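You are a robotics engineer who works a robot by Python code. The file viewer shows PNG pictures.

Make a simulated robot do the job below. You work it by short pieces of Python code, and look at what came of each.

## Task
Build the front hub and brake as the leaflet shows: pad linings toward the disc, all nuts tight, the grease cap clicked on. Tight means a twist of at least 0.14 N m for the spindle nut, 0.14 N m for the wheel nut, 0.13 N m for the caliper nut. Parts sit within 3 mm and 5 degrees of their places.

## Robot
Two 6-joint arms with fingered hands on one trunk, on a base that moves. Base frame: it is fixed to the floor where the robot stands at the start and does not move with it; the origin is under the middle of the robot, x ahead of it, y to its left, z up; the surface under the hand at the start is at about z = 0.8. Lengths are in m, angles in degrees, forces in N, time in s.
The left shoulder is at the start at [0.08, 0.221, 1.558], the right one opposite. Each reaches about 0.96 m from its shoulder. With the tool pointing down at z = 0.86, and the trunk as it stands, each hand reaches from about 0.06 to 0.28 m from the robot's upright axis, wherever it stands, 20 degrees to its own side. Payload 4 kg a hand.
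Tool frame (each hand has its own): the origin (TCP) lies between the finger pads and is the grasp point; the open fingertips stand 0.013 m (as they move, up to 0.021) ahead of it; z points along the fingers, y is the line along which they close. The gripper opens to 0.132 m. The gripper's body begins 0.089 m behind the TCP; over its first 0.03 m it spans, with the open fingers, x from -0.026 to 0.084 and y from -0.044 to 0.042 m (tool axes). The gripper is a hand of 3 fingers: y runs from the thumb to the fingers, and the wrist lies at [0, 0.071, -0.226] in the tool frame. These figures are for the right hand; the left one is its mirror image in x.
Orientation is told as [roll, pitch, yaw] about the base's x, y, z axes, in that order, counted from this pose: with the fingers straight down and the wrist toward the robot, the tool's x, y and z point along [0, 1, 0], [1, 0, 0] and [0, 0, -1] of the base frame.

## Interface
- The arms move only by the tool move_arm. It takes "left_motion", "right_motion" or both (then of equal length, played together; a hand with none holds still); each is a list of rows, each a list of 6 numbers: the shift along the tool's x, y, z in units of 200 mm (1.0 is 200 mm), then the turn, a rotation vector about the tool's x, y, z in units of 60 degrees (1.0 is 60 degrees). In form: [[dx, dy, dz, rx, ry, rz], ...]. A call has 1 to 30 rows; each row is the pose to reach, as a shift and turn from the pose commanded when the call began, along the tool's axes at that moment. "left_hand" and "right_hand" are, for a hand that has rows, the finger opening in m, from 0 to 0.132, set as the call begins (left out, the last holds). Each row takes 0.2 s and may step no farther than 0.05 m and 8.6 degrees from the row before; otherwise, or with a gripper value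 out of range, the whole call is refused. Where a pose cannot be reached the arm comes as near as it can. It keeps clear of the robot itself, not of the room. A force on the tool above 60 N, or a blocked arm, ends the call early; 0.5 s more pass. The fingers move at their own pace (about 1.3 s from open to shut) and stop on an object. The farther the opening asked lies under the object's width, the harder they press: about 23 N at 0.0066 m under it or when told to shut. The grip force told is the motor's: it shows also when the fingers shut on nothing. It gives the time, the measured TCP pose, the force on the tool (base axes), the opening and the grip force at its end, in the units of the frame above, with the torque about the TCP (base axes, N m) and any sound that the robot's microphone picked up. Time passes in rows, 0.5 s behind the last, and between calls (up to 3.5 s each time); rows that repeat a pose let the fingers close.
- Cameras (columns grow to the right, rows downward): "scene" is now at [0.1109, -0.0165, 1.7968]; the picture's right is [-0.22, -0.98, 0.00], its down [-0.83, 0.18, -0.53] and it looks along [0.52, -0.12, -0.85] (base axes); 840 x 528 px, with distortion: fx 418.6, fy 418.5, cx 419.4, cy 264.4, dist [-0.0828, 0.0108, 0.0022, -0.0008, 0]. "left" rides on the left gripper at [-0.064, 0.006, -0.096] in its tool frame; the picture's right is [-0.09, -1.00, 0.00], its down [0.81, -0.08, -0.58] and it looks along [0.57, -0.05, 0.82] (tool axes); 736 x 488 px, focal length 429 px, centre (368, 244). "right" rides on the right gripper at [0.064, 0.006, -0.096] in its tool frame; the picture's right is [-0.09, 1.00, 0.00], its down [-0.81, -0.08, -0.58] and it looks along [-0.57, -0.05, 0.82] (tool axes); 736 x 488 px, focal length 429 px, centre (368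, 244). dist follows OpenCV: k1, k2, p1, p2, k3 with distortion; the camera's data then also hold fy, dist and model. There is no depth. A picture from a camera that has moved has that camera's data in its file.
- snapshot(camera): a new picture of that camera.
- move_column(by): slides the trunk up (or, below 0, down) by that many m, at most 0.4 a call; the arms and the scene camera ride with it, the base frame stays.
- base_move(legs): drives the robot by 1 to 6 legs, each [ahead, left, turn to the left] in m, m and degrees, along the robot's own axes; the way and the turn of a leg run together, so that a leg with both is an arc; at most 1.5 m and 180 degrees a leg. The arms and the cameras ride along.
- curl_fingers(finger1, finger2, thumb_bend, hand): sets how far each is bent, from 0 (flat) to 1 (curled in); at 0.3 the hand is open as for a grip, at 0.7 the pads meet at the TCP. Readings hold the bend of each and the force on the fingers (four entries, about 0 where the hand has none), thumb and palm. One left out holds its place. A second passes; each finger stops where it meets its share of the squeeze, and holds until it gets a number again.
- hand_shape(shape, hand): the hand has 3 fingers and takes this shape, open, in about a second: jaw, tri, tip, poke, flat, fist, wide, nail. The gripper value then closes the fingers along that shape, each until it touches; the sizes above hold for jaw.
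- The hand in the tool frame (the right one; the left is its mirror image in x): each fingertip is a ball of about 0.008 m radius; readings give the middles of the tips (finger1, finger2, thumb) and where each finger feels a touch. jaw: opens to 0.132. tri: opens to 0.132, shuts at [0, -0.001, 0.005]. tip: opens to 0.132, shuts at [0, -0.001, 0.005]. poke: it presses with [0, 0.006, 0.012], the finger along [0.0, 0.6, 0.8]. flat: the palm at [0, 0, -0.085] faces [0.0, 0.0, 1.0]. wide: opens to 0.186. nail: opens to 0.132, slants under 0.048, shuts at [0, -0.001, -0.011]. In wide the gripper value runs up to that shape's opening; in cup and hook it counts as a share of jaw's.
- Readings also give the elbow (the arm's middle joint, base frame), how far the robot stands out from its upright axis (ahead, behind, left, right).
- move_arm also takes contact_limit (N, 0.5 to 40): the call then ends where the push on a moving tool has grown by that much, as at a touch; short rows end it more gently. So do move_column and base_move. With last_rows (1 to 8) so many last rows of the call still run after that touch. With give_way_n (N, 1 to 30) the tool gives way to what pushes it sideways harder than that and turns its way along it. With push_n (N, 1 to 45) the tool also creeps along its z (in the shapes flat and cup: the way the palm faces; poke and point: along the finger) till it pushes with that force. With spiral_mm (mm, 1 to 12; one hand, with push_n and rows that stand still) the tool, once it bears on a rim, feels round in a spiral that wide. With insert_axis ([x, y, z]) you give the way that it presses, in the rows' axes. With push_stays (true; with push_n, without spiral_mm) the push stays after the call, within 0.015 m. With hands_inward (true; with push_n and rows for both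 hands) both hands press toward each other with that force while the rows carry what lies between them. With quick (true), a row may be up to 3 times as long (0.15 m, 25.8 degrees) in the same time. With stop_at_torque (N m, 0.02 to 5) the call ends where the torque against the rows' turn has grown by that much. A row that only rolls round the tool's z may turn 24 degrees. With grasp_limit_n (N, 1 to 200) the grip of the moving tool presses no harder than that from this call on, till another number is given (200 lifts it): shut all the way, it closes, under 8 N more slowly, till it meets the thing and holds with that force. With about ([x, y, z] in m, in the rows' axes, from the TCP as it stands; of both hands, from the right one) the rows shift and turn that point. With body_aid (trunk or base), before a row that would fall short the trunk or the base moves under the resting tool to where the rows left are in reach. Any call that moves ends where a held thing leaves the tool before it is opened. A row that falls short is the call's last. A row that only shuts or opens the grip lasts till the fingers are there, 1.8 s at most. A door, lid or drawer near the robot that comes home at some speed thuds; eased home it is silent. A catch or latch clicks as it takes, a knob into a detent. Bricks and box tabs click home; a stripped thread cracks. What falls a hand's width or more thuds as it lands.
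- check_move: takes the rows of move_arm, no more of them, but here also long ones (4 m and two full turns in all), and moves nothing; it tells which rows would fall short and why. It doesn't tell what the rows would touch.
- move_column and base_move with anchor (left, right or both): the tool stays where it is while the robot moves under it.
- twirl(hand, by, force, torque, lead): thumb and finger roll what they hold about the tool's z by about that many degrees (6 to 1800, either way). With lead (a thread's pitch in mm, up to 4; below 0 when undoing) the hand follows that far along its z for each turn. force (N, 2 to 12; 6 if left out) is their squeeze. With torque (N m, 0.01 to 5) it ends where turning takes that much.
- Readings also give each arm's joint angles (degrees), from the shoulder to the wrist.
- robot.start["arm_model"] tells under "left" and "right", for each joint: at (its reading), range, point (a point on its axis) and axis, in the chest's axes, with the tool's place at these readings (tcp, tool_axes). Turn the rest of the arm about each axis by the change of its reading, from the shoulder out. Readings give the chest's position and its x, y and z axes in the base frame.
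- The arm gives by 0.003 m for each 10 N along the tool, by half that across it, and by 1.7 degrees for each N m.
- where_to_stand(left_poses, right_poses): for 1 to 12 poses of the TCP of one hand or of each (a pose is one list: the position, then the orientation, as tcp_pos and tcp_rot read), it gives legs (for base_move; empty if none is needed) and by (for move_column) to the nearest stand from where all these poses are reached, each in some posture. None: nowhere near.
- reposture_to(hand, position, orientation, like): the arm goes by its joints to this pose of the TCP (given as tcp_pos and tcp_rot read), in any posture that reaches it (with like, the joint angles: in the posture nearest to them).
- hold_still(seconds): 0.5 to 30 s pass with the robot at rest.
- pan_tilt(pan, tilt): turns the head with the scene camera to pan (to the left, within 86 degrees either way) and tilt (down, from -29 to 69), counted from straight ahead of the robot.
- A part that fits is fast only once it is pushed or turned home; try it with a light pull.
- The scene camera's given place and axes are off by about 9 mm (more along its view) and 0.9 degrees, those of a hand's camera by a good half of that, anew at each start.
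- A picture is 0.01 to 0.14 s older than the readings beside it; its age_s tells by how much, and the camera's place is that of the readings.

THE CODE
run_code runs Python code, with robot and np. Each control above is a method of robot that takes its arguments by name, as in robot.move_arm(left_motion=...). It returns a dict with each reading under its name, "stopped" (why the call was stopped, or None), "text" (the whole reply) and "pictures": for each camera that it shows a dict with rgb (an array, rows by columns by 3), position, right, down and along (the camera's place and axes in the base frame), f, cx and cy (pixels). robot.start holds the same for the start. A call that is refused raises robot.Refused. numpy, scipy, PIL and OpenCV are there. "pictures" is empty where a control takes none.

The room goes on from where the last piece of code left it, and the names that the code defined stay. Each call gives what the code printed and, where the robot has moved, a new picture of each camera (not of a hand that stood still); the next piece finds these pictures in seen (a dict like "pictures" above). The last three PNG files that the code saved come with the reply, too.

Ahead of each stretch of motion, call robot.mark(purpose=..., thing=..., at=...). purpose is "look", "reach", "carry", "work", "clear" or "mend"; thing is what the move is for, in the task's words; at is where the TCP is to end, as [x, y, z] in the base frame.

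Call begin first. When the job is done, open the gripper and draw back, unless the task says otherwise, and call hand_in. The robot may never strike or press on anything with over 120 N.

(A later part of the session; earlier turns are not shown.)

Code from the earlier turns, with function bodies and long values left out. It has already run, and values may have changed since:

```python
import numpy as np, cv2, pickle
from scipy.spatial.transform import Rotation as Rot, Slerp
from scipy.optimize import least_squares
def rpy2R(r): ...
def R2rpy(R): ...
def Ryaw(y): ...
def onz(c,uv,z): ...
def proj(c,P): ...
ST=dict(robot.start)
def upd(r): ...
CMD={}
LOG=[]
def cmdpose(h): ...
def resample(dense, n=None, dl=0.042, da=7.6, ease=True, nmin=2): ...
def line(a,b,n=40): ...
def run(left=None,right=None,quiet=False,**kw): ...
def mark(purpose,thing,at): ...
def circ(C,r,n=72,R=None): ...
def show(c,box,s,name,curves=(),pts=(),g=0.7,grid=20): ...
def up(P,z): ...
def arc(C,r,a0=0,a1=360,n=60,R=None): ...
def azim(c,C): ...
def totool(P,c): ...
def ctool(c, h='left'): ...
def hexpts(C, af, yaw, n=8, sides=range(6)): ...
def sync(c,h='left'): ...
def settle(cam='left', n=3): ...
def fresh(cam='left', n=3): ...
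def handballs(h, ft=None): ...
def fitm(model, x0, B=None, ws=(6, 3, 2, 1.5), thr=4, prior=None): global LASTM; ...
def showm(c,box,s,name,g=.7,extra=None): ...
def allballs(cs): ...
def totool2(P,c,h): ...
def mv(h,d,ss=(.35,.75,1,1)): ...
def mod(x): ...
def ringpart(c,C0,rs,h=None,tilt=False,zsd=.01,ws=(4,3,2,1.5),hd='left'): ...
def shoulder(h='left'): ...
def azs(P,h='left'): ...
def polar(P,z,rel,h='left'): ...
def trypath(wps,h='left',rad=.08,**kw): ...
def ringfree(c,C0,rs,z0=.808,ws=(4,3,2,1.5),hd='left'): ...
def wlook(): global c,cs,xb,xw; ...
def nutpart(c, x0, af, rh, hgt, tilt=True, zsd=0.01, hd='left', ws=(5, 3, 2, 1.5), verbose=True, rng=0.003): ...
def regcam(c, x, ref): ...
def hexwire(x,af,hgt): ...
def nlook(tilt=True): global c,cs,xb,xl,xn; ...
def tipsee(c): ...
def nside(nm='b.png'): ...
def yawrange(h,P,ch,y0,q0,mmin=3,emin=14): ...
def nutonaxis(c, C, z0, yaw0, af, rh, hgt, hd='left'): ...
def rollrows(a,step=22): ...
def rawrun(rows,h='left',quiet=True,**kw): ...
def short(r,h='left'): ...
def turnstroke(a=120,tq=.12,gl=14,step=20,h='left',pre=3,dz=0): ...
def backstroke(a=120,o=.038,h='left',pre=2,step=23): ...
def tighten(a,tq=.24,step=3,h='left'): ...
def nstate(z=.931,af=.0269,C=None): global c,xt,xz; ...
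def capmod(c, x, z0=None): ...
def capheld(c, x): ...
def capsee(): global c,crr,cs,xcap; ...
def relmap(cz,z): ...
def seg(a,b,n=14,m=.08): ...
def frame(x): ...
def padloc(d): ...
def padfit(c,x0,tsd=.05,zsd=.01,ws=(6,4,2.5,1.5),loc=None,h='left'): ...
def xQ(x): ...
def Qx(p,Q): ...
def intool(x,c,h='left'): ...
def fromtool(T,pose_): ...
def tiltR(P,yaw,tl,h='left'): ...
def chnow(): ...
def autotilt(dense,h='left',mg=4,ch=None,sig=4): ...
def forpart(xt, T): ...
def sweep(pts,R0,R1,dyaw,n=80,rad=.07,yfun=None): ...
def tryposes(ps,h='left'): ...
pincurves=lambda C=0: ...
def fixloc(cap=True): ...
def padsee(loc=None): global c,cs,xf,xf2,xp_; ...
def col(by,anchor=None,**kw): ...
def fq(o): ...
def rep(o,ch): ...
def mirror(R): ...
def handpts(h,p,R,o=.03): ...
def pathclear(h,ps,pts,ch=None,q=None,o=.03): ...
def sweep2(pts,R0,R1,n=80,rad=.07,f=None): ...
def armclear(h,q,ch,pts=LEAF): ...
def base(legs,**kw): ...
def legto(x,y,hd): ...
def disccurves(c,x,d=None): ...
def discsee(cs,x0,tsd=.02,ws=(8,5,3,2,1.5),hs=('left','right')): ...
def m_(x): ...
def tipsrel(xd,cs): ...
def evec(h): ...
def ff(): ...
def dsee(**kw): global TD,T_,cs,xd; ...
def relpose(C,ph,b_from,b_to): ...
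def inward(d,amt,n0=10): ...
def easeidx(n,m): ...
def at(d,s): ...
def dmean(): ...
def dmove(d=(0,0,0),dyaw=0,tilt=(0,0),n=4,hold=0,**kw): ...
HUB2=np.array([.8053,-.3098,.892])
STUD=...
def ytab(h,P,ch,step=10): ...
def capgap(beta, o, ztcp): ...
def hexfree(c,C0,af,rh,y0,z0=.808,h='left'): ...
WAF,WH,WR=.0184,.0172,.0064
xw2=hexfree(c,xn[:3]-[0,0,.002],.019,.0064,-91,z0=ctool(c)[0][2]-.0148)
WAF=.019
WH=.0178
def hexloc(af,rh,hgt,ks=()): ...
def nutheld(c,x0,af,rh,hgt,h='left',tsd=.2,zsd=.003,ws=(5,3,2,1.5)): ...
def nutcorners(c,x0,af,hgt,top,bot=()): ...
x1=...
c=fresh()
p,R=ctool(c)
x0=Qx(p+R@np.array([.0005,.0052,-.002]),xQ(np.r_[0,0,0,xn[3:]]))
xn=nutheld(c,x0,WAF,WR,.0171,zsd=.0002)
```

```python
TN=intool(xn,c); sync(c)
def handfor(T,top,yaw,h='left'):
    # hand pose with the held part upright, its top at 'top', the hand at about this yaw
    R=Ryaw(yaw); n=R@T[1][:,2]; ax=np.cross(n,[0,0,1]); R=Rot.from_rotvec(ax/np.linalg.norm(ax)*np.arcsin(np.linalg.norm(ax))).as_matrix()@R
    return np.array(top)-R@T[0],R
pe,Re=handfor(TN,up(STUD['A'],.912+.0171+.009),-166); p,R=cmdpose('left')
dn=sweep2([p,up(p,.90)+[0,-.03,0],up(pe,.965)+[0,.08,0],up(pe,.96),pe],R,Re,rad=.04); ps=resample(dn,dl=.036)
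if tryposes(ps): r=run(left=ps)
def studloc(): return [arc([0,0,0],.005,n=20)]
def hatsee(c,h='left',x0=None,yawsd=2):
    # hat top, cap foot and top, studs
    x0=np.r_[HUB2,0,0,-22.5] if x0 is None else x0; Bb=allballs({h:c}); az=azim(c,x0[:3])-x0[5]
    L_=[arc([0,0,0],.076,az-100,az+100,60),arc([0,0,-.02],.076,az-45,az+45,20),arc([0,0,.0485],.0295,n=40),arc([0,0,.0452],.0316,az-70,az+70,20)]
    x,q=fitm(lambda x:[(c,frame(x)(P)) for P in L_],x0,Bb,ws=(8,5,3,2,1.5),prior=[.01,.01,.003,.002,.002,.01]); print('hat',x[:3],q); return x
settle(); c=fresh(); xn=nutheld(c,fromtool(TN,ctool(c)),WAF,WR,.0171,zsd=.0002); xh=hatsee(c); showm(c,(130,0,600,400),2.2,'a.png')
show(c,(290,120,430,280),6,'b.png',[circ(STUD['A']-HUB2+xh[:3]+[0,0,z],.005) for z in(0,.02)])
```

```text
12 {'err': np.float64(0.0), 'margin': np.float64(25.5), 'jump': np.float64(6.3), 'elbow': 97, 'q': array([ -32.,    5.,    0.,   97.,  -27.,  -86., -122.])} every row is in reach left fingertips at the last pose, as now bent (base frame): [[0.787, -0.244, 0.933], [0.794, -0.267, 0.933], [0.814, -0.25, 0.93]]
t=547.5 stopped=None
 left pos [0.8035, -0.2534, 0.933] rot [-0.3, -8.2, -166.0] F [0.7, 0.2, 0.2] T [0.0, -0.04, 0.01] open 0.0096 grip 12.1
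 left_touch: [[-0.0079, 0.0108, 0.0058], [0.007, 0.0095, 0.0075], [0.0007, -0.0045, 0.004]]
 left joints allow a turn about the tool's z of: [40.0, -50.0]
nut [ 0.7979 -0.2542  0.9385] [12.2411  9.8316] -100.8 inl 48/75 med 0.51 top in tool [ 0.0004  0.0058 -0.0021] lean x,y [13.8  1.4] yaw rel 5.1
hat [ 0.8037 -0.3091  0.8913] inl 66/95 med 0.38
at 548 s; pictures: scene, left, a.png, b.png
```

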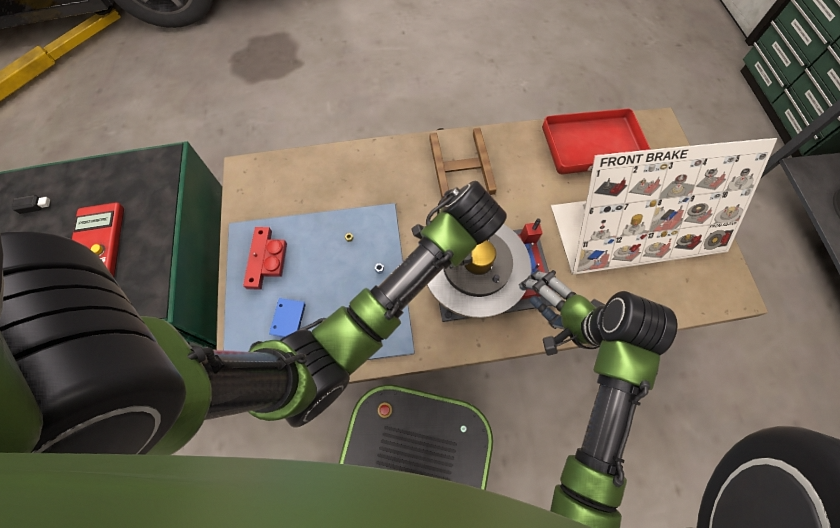

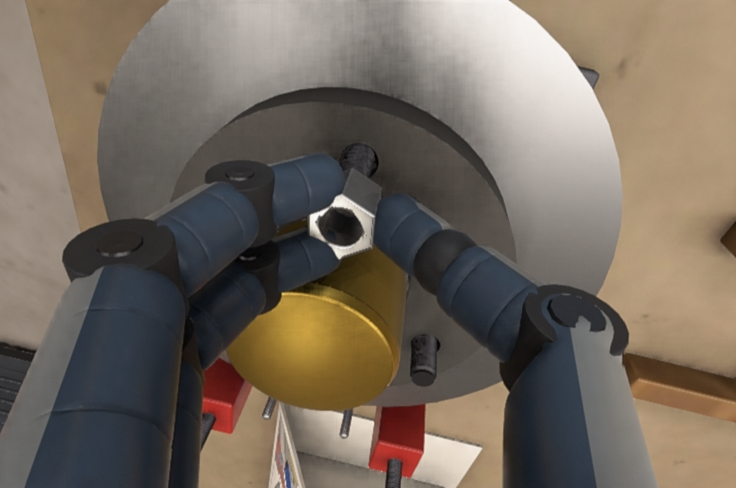

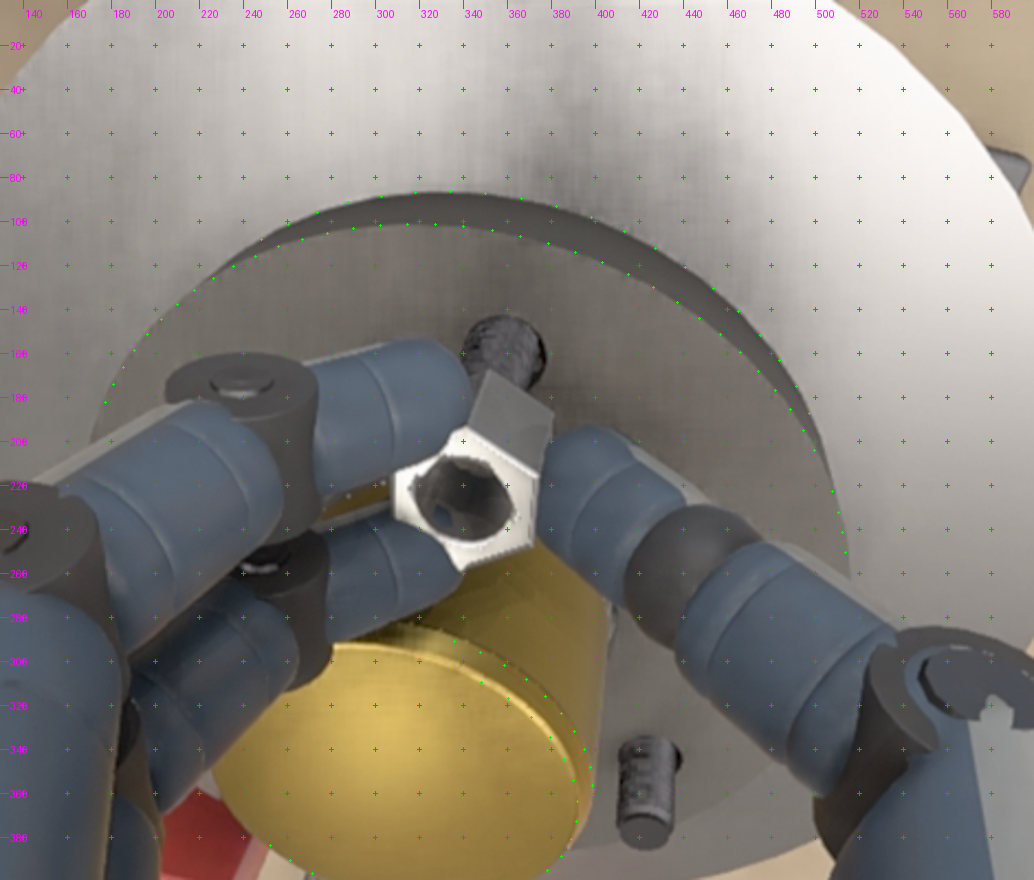

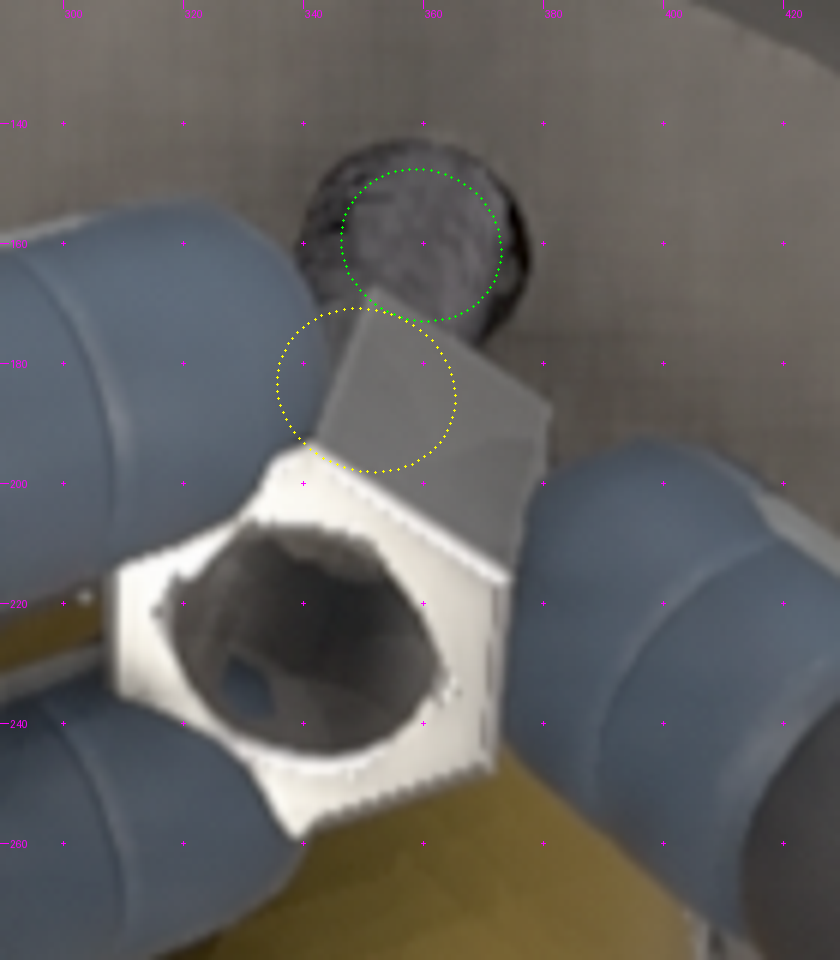

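```python
def nutc2(c,x0,af,hgt,top,bot,h='left',xsd=.0004):
    p,R=ctool(c,h)
    def V(x,z): t=np.radians(30+60*np.arange(6)); return frame(x)(np.c_[np.cos(t),np.sin(t),0*t]*af/np.sqrt(3)+[0,0,z])
    U=proj(c,V(x0,0)); it=[int(np.argmin(np.linalg.norm(U-p_,axis=1))) for p_ in top]; ib=[it[j] for j,_ in bot]
    def f(x):
        a=R.T@(x[:3]-p); n=R.T@xQ(x)[:,2]; m=a+n*(.004-a[2])/n[2]
        return np.r_[(proj(c,V(x,0))[it]-top).ravel(),(proj(c,V(x,-hgt))[ib]-[b for _,b in bot]).ravel(),m[0]/xsd*.5,n[0]/.03*.5]
    s=least_squares(f,x0,x_scale=[.001]*3+[.02,.02,1]); x=s.x; n=R.T@xQ(x)[:,2]
    print(np.round(s.fun,1)); print('top',x[:3],'tilt',np.degrees(x[3:5]),'in tool',totool2(x[:3],c,h),'lean',np.degrees(n[:2]),'bottom',frame(x)([0,0,-hgt])); return x
xn=nutc2(c,fromtool(TN,ctool(c)),.0192,.0172,[(341.5,192.5),(374.5,215.5),(372,247.5),(339,259.5)],[(0,(351,167)),(1,(381.5,187))])
Bb=allballs({'left':c}); az=azim(c,STUD['A'])
xs,q=fitm(lambda x:[(c,arc([x[0],x[1],xh[2]],x[2],az-100,az+100,30))],[*(STUD['A']-HUB2+xh[:3])[:2],.0067],Bb,ws=(5,3,2)); print(xs,q,ST['left_fingertips'])
```

```text
[-0.4  0.4  0.4 -0.5  0.1  0.5 -0.1 -0.4  0.2 -0.1 -0.2  0.1 -0.  -0.2]
top [ 0.7979 -0.2537  0.937 ] tilt [-0.6573  0.3692] in tool [-0.0001  0.0054 -0.0006] lean [-0.8507  7.6319] bottom [ 0.7978 -0.2539  0.9198]
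[ 0.7962 -0.2537  0.0071] inl 27/27 med 0.18 [[-0.0123, 0.0136, 0.0049], [0.0115, 0.0121, 0.0035], [0.0002, -0.011, 0.0038]]
at 548 s; pictures: none, as the robot has not moved
```

```python
TN=intool(xn,c); sync(c); p,R=cmdpose('left'); p1=p+[-.0018,0,0]
r=run(left=[(p1-[0,0,d],R) for d in(.002,.005,.008,.011,.014,.017,.020,.023)],contact_limit=2.5)
settle(); c=fresh(); print(ctool(c)[0],ST['left_fingertips']); xh=hatsee(c); show(c,(280,130,440,290),6,'b.png',hexwire(fromtool(TN,ctool(c)),.0192,.0172))
cr=fresh('right',4); u=np.ravel(proj(cr,up(STUD['A'],.91))); show(cr,(int(u[0])-50,max(0,int(u[1])-40),int(u[0])+50,max(0,int(u[1])-40)+80),9,'c.png')
```

```text
t=549.0 stopped=stopped in row 5 (left hand): the force on the tool changed by as much as was asked; the commanded pose now lies on the row's line, as far along as the tool got
 left pos [0.8035, -0.2515, 0.9271] rot [-0.3, -8.2, -166.0] F [0.3, 0.3, -0.1] T [-0.02, 0.02, 0.02] open 0.0096 grip 12.2
 left_touch: [[-0.0085, 0.0112, 0.0076], [0.0068, 0.01, 0.0072], [-0.0008, -0.0041, 0.0034]]
 left joints allow a turn about the tool's z of: [40.0, -50.0]
 stopped in row 5 (left hand): the force on the tool changed by as much as was asked; the commanded pose now lies on the row's line, as far along as the tool got
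[ 0.8016 -0.2512  0.9278] [[-0.0123, 0.0136, 0.0049], [0.0115, 0.0121, 0.0035], [0.0002, -0.011, 0.0038]]
hat [ 0.8034 -0.3091  0.8902] inl 68/96 med 0.38
at 549 s; pictures: scene, left, b.png, c.png
```

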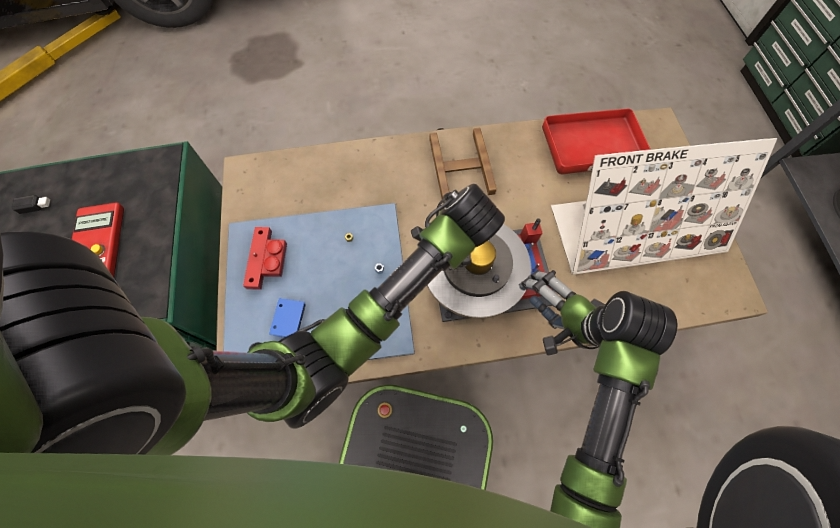

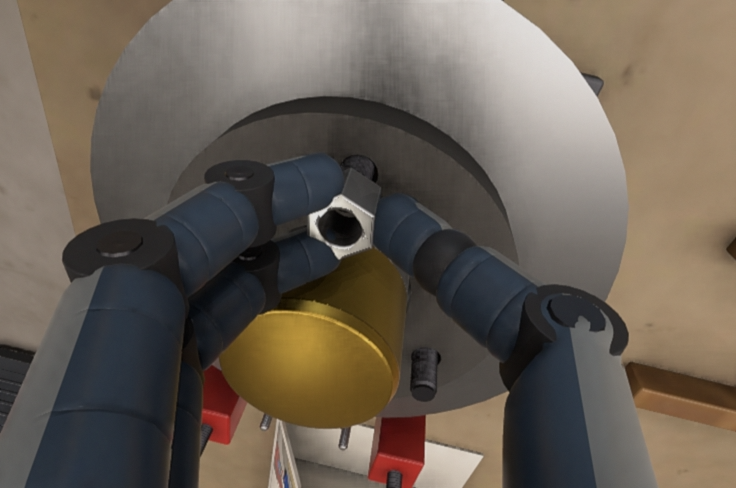

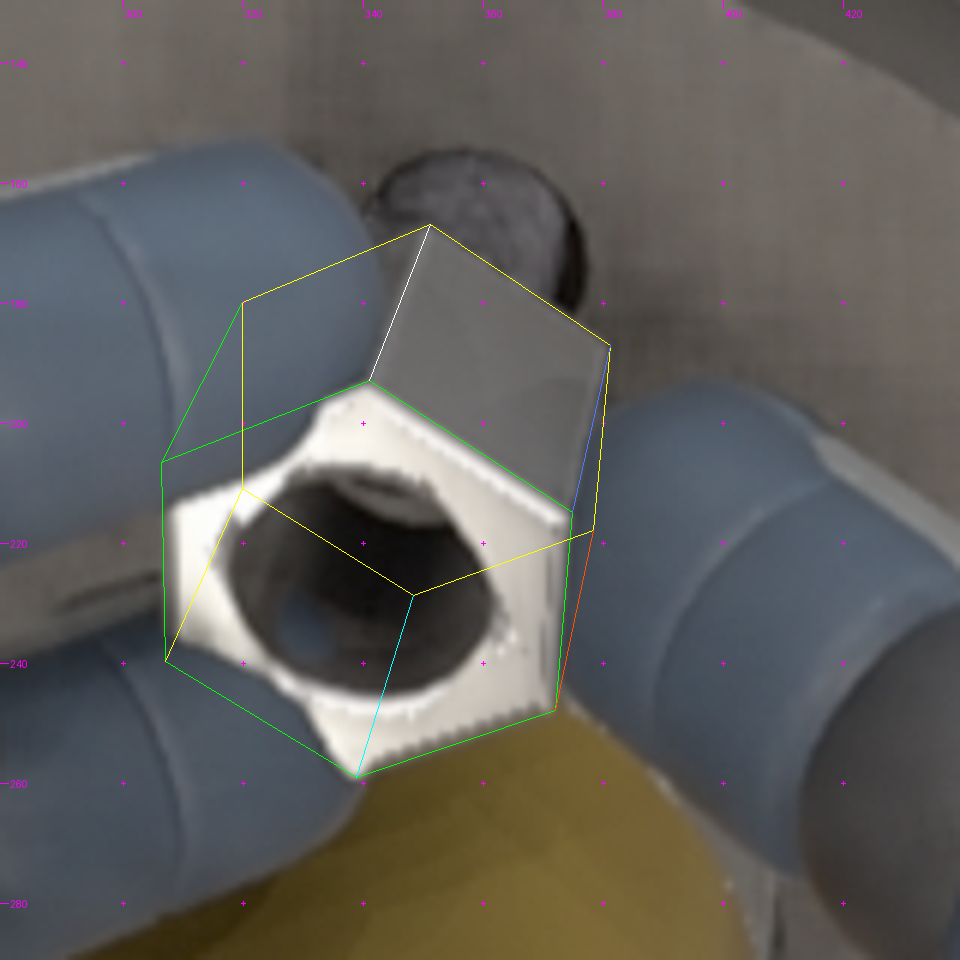

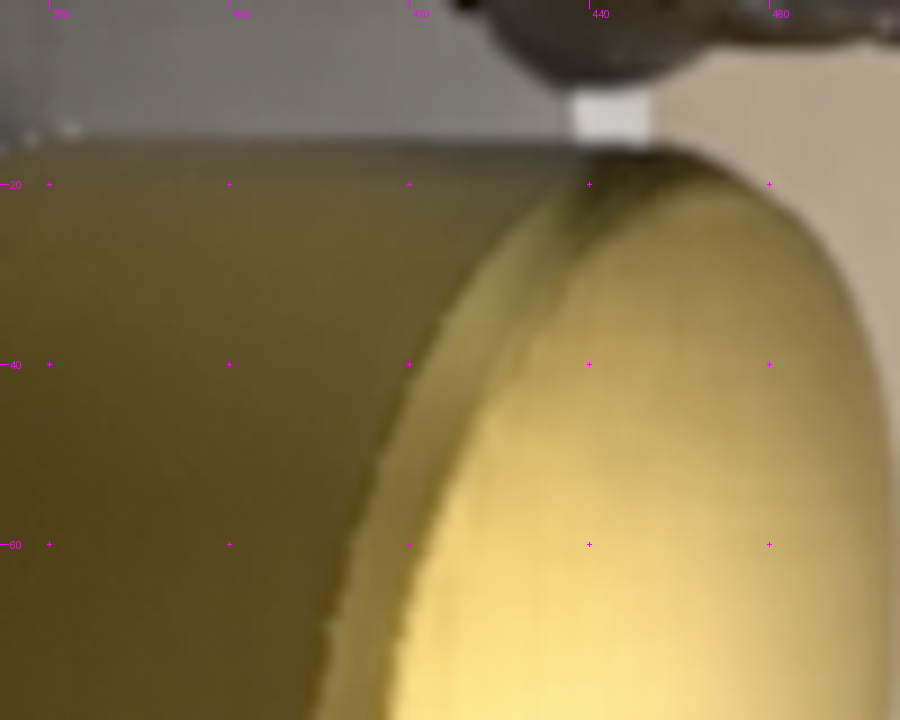

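```python
xn=nutc2(c,fromtool(TN,ctool(c)),.0192,.0172,[(340.5,193.5),(374,216.5),(371.5,247.5),(338.5,259)],[(0,(350.5,167)),(1,(380.5,187))])
Bb=allballs({'left':c})
xs,q=fitm(lambda x:[(c,arc([x[0],x[1],xh[2]],x[2],az-60,az+20,20)),(c,arc([x[0],x[1],xh[2]],x[2],az+20,az+70,10))],[*(STUD['A']-HUB2+xh[:3])[:2],.0067],Bb,ws=(5,3,2),prior=[.01,.01,.0003]); print(xs,q)
print('hub-based',STUD['A']-HUB2+xh[:3], onz(c,(424,391),xh[2]+.02)-xh[:3],STUD['B']-HUB2)
show(c,(325,145,395,200),14,'a.png',[circ([xs[0],xs[1],xh[2]],xs[2])],g=.5)
show(c,(395,335,455,410),12,'b.png',[circ(STUD['B']-HUB2+xh[:3]+[0,0,z],r_) for z,r_ in((0,.0067),(.02,.005))],g=.5)
S18=fresh('scene',6); u=np.ravel(proj(S18,HUB2)); show(S18,(int(u[0])-45,int(u[1])-45,int(u[0])+45,int(u[1])+45),10,'c.png')
```

```text
[-0.   0.4  0.2 -0.8 -0.1  0.6 -0.2 -0.   0.1 -0.1  0.1 -0.1  0.3  0.1]
top [ 0.7964 -0.2528  0.929 ] tilt [0.3665 0.7869] in tool [ 0.0003  0.0056 -0.0004] lean [0.2074 7.4793] bottom [ 0.7961 -0.2527  0.9118]
[ 0.796  -0.2533  0.0068] inl 26/27 med 0.16
hub-based [ 0.7961 -0.2536  0.8902] [ 0.0521 -0.0216  0.02  ] [ 0.0517 -0.0214  0.    ]
at 549 s; pictures: a.png, b.png, c.png
```

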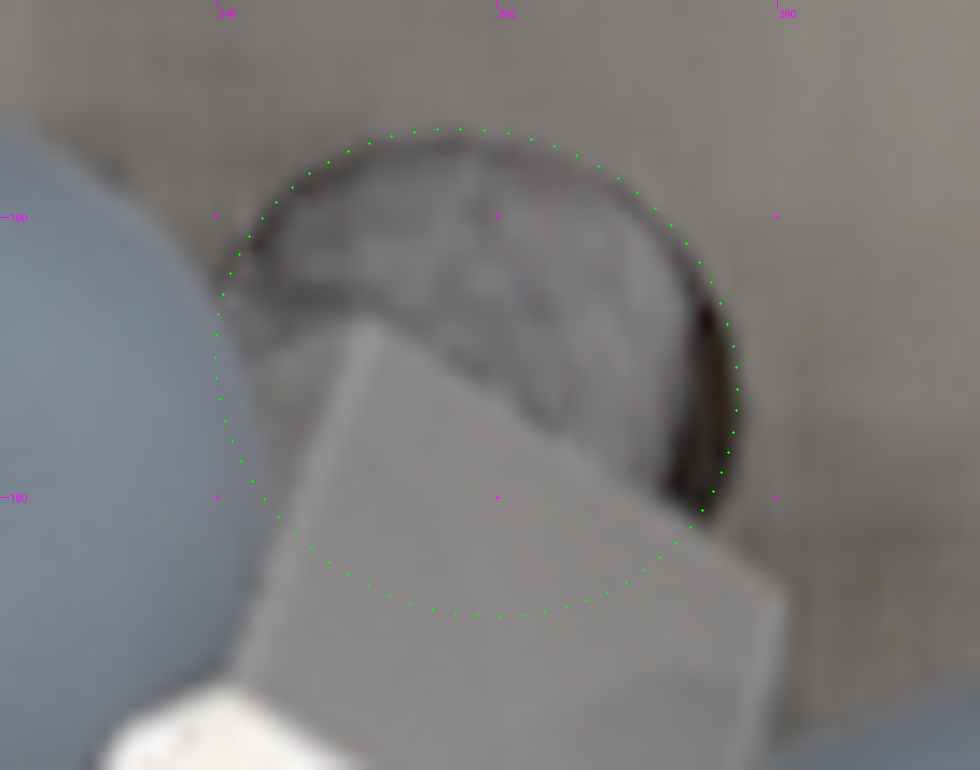

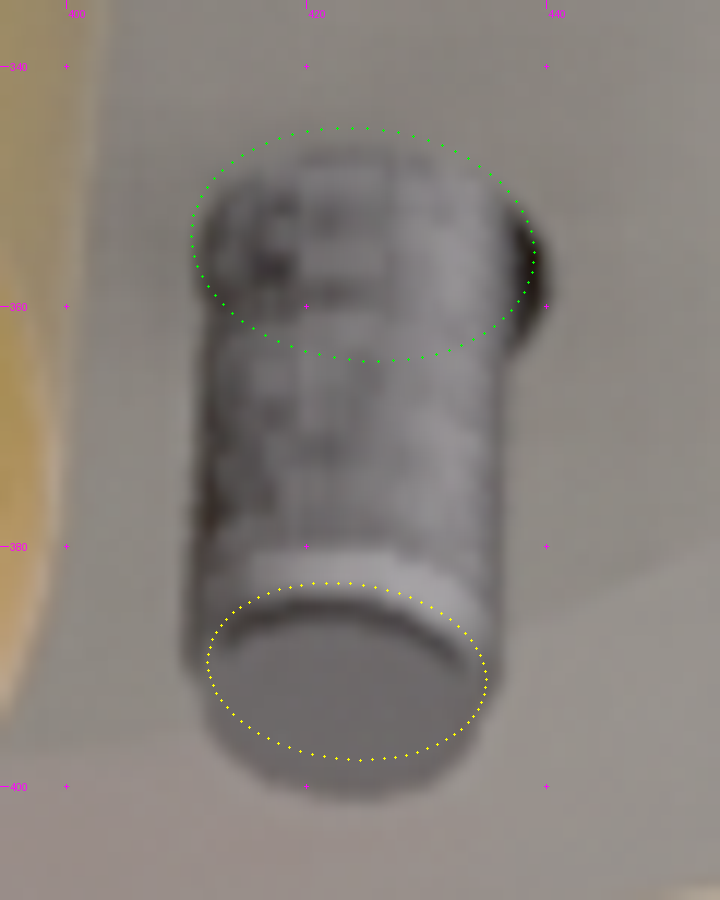

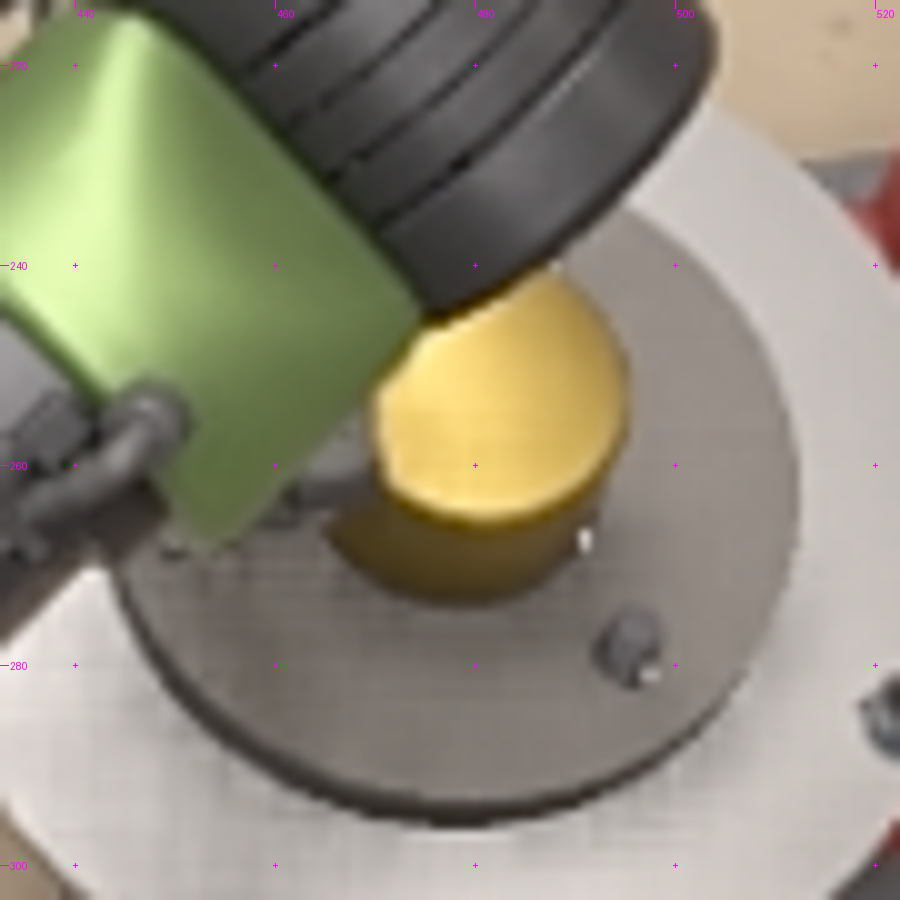

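```python
TN=intool(xn,c); sync(c); p,R=cmdpose('left'); p1=p+[-.0007,-.0007,0]
r=run(left=[(p1-[0,0,d],R) for d in(0,.001,.003,.005,.008,.011,.014)],contact_limit=3)
settle(); c=fresh(); print(ctool(c)[0],ST['left_fingertips']); xh=hatsee(c); show(c,(280,130,440,290),6,'b.png',hexwire(fromtool(TN,ctool(c)),.0192,.0172))
```

```text
t=551.4 stopped=stopped in row 7 (left hand): the force on the tool changed by as much as was asked; the commanded pose now lies on the row's line, as far along as the tool got
 left pos [0.8008, -0.2514, 0.914] rot [-0.3, -8.2, -166.0] F [0.0, 2.9, -0.4] T [-0.02, 0.0, -0.03] open 0.0095 grip 12.4
 left_touch: [[-0.0076, 0.0112, 0.0061], [0.0066, 0.0103, 0.0065], [0.0, -0.0047, 0.0037]]
 left joints allow a turn about the tool's z of: [40.0, -50.0]
 stopped in row 7 (left hand): the force on the tool changed by as much as was asked; the commanded pose now lies on the row's line, as far along as the tool got
[ 0.8016 -0.252   0.9141] [[-0.0123, 0.0136, 0.0049], [0.0115, 0.0121, 0.0035], [0.0002, -0.011, 0.0038]]
hat [ 0.8043 -0.3101  0.8898] inl 69/92 med 0.41
at 551 s; pictures: scene, left, b.png
```

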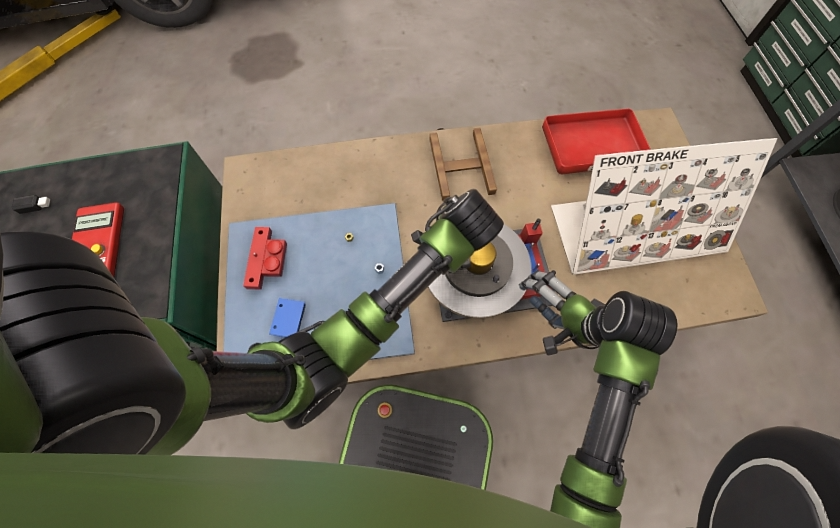

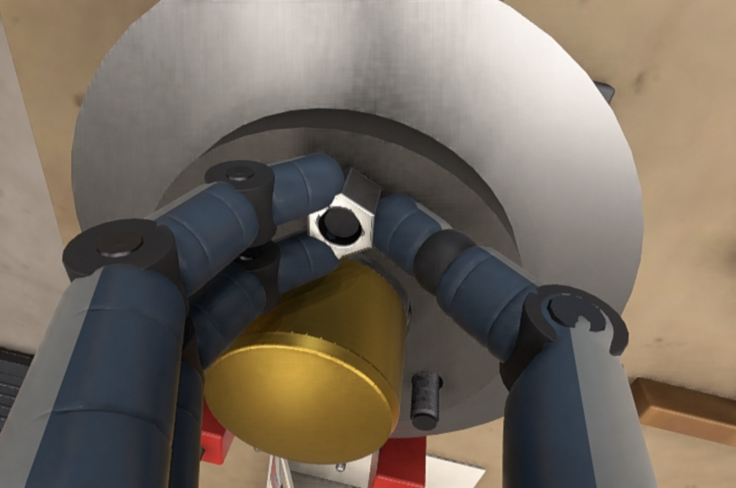

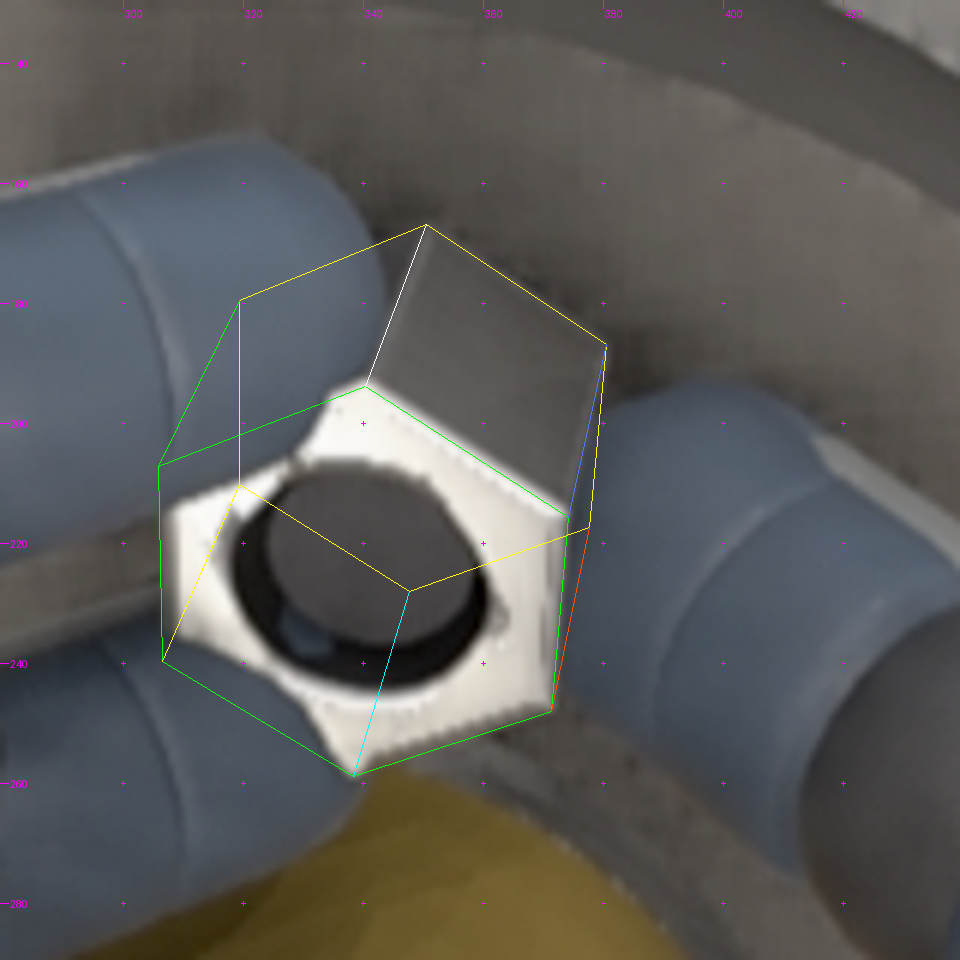

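```python
def capgap(beta,o,ztcp,yo=.004):
    ft=[[.012,o/2+.008,.005],[-.012,o/2+.008,.005],[0,-o/2-.007,.004]]; Bb=handballs('right',ft).copy(); Bb[:,1]-=yo; b=np.radians(beta)
    X=Bb[:,1]*np.cos(b)+Bb[:,0]*np.sin(b); Y=-Bb[:,1]*np.sin(b)+Bb[:,0]*np.cos(b); Z=ztcp-Bb[:,2]
    dr=np.hypot(X-.056,Y)-.0316; dz=np.maximum(Z-.9385,0); return (np.where(dr>0,np.hypot(dr,dz),dz)-Bb[:,3]).min()
for zt in(.916,.909):
    for o in(.010,.028): print(zt,o,[(b,round(float(capgap(b,o,zt))*1000,1)) for b in range(65,145,5)])
YO=.004
def onaxis(A,z,yaw,yo=YO): R=Ryaw(yaw); return up(A,z)-R@np.array([0,yo,0]),R
sync(c); AX=STUD['A']-HUB2+xh[:3]+[-.0004,0,0]; print(AX)
mark('work','wheel nut',up(AX,.909))
a_=cmdpose('left'); b_=onaxis(AX,.9135,-158)
r=run(left=[a_]+line(a_,b_,4)[1:],left_hand=0.028)
settle(); c=fresh(); xh=hatsee(c); show(c,(280,130,440,290),6,'b.png'); print(totool(STUD['A']-HUB2+xh[:3],c))
```

```text
0.916 0.01 [(65, -2.7), (70, -0.5), (75, 1.3), (80, 2.7), (85, 3.7), (90, 4.6), (95, 5.6), (100, 6.7), (105, 7.9), (110, 9.1), (115, 9.6), (120, 7.0), (125, 4.2), (130, 1.4), (135, -1.4), (140, -4.1)]
0.916 0.028 [(65, -2.1), (70, 0.1), (75, 1.9), (80, 3.6), (85, 5.4), (90, 7.2), (95, 9.1), (100, 11.0), (105, 12.9), (110, 12.6), (115, 10.3), (120, 7.6), (125, 4.6), (130, 1.4), (135, -2.0), (140, -5.4)]
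0.909 0.01 [(65, -2.7), (70, -0.5), (75, 1.3), (80, 2.7), (85, 3.7), (90, 4.6), (95, 5.6), (100, 6.7), (105, 7.9), (110, 9.1), (115, 9.6), (120, 7.0), (125, 4.2), (130, 1.0), (135, -2.1), (140, -5.3)]
0.909 0.028 [(65, -2.1), (70, 0.1), (75, 1.9), (80, 3.6), (85, 5.4), (90, 7.2), (95, 9.1), (100, 11.0), (105, 12.9), (110, 12.6), (115, 10.3), (120, 7.6), (125, 4.6), (130, 1.4), (135, -2.2), (140, -5.9)]
[ 0.7966 -0.2546  0.8898]
t=553.5 stopped=None
 left pos [0.8018, -0.2538, 0.9129] rot [0.0, 0.1, -158.0] F [-0.2, 0.3, 0.2] T [0.01, -0.02, 0.01] open 0.0293 grip 0.0
 left joints allow a turn about the tool's z of: [50.0, -50.0]
hat [ 0.805  -0.3102  0.8896] inl 68/91 med 0.34
[-0.0004  0.0036  0.023 ]
at 553 s; pictures: scene, left, b.png
```

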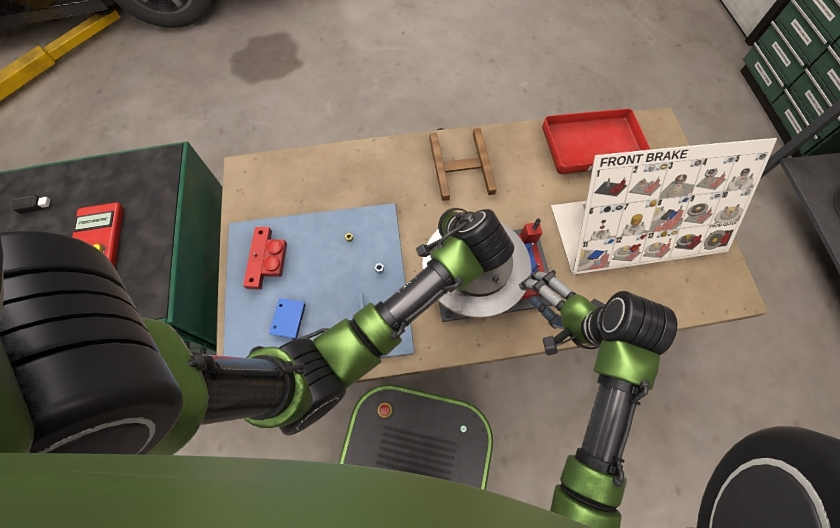

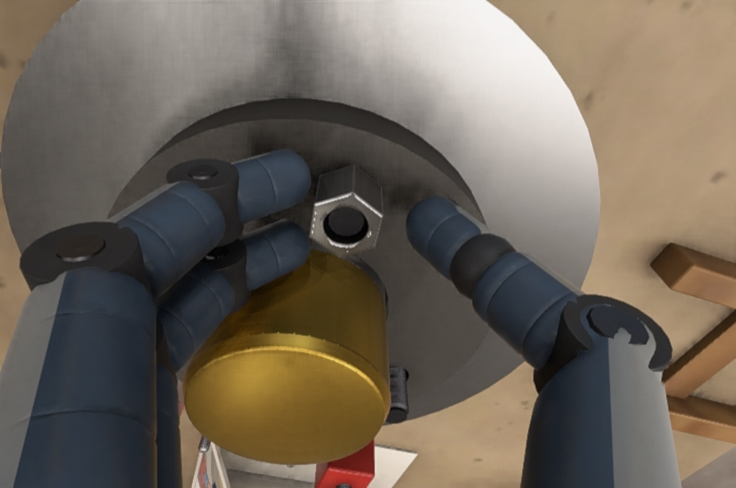

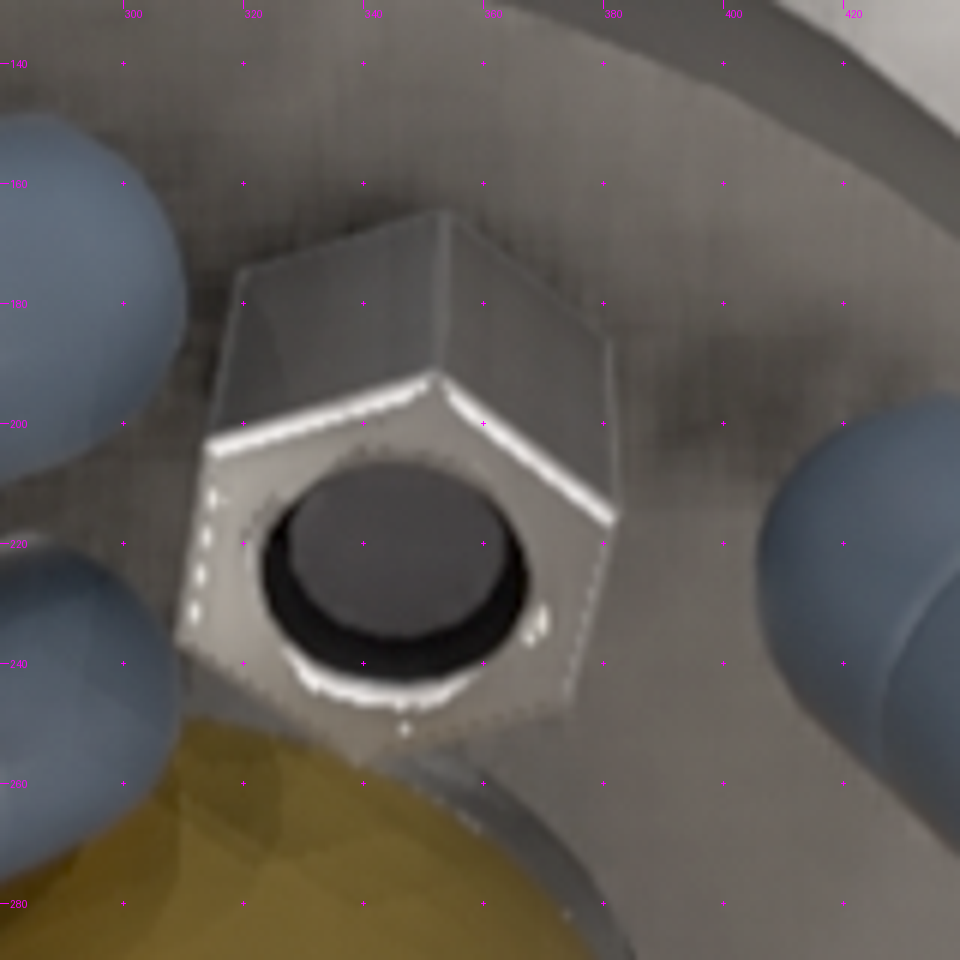

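```python
def nutstud(c,A,ztip,af=.0192,rh=.0063,hgt=.0172,h='left',y0=None,dz0=(.003,0,-.003),rs=.0050,name=None):
    Bb=allballs({h:c}).copy(); Bb[:,3]-=.002; az=azim(c,A); best=None
    for y in(np.arange(0,60,10) if y0 is None else [y0]):
        ks=[k for k in range(6) if np.cos(np.radians(y+60*k-az))>.45]
        def mod(x):
            C=np.array([x[0],x[1],ztip+x[2]]); o=[C+P for P in hexpts([0,0,0],af,x[3],10)]+[C+P for P in hexpts([0,0,-hgt],af,x[3],10,ks)]
            return [(c,P) for P in o+[arc(up(C,ztip),rs,az+70,az+290,24)]]
        for dz in dz0:
            x0=np.r_[A[:2],dz,y]; x,q=fitm(mod,x0,Bb,ws=(5,3,2,1.5),prior=[.003,.003,.004,30]); n=int(q.split()[1].split('/')[0])-2*float(q.split()[3])
            if best is None or n>best[0]: best=(n,x,q,mod)
    x=best[1]; p,R=ctool(c,h); t=totool2(np.r_[x[:2],ztip+x[2]],c,h)
    print('nut top - stud tip %.4f flat %.1f (rel %.1f) top in tool'%(x[2],x[3]%60,(x[3]-R2rpy(R)[2]+30)%60-30),t,best[2])
    if name: u=np.ravel(proj(c,np.r_[x[:2],ztip])); show(c,(int(u[0])-70,int(u[1])-75,int(u[0])+70,int(u[1])+65),6,name,[P for _,P in best[3](x)])
    return x
xs=nutstud(c,STUD['A']-HUB2+xh[:3],xh[2]+.0215,name='a.png')
def roll(a,o,h='left',pre=1,n=3,dz=0,dxy=(0,0),yo=YO,post=0,**kw):
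    # turn about the nut's axis, which lies yo along the tool's y
    p,R=cmdpose(h); sh=[dxy[0]/.2,dxy[1]/.2,dz/.2]
    rows=[sh+[0,0,0]]*pre+[sh+[0,0,float(a*(k+1)/n/60)] for k in range(n)]; rows+=rows[-1:]*post
    if o is not None: kw[h+'_hand']=o
    r=robot.move_arm(**{h+'_motion':rows},about=[0,yo,0],**kw); upd(r); LOG.append(r)
    Rn=R@Rot.from_euler('z',a,degrees=True).as_matrix(); CMD[h]=None if r['stopped'] else (p+R@np.array([dxy[0],dxy[1]+yo,dz])-Rn@np.array([0,yo,0]),Rn)
    F=np.array(r[h+'_force']); Rm=rpy2R(r[h+'_tcp_rot']); tq=r[h+'_ft_torque'][2]+np.cross(-Rm@np.array([0,yo,0]),F)[2]
    print('t=%.1f'%r['time'],r[h+'_tcp_pos'],'yaw',r[h+'_tcp_rot'][2],'F',r[h+'_force'],'Tz %.3f'%tq,'o %.4f g %.1f'%(r[h+'_opening'],r[h+'_grip_force']),(r['stopped'] or '')[:70],r.get('heard','')); return r
sync(c)
r=roll(52,0.0,pre=2,grasp_limit_n=12,stop_at_torque=.1)
settle(); c=fresh(); xh=hatsee(c); show(c,(280,130,440,290),6,'b.png'); print(ST.get('left_touch'),ST['left_finger forces'],ST['left_joint angles'])
```

```text
nut top - stud tip 0.0024 flat 15.3 (rel -6.8) top in tool [-0.0011  0.0039 -0.0009] inl 89/97 med 0.21
t=556.0 [0.7992, -0.2577, 0.9125] yaw 149.9 F [-4.1, -0.4, 0.2] Tz 0.030 o 0.0123 g 11.7  
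hat [ 0.8029 -0.3105  0.8901] inl 52/82 med 0.49
[[-0.0089, 0.0138, 0.0053], [0.0068, 0.0077, 0.0046], [-0.0012, -0.0046, 0.0028]] [5.2, 6.8, 0.1, 0.0, 7.5, 0.0] [-31.7, -3.1, 0.0, 101.7, -11.2, -60.2, -162.6]
at 556 s; pictures: scene, left, a.png, b.png
```

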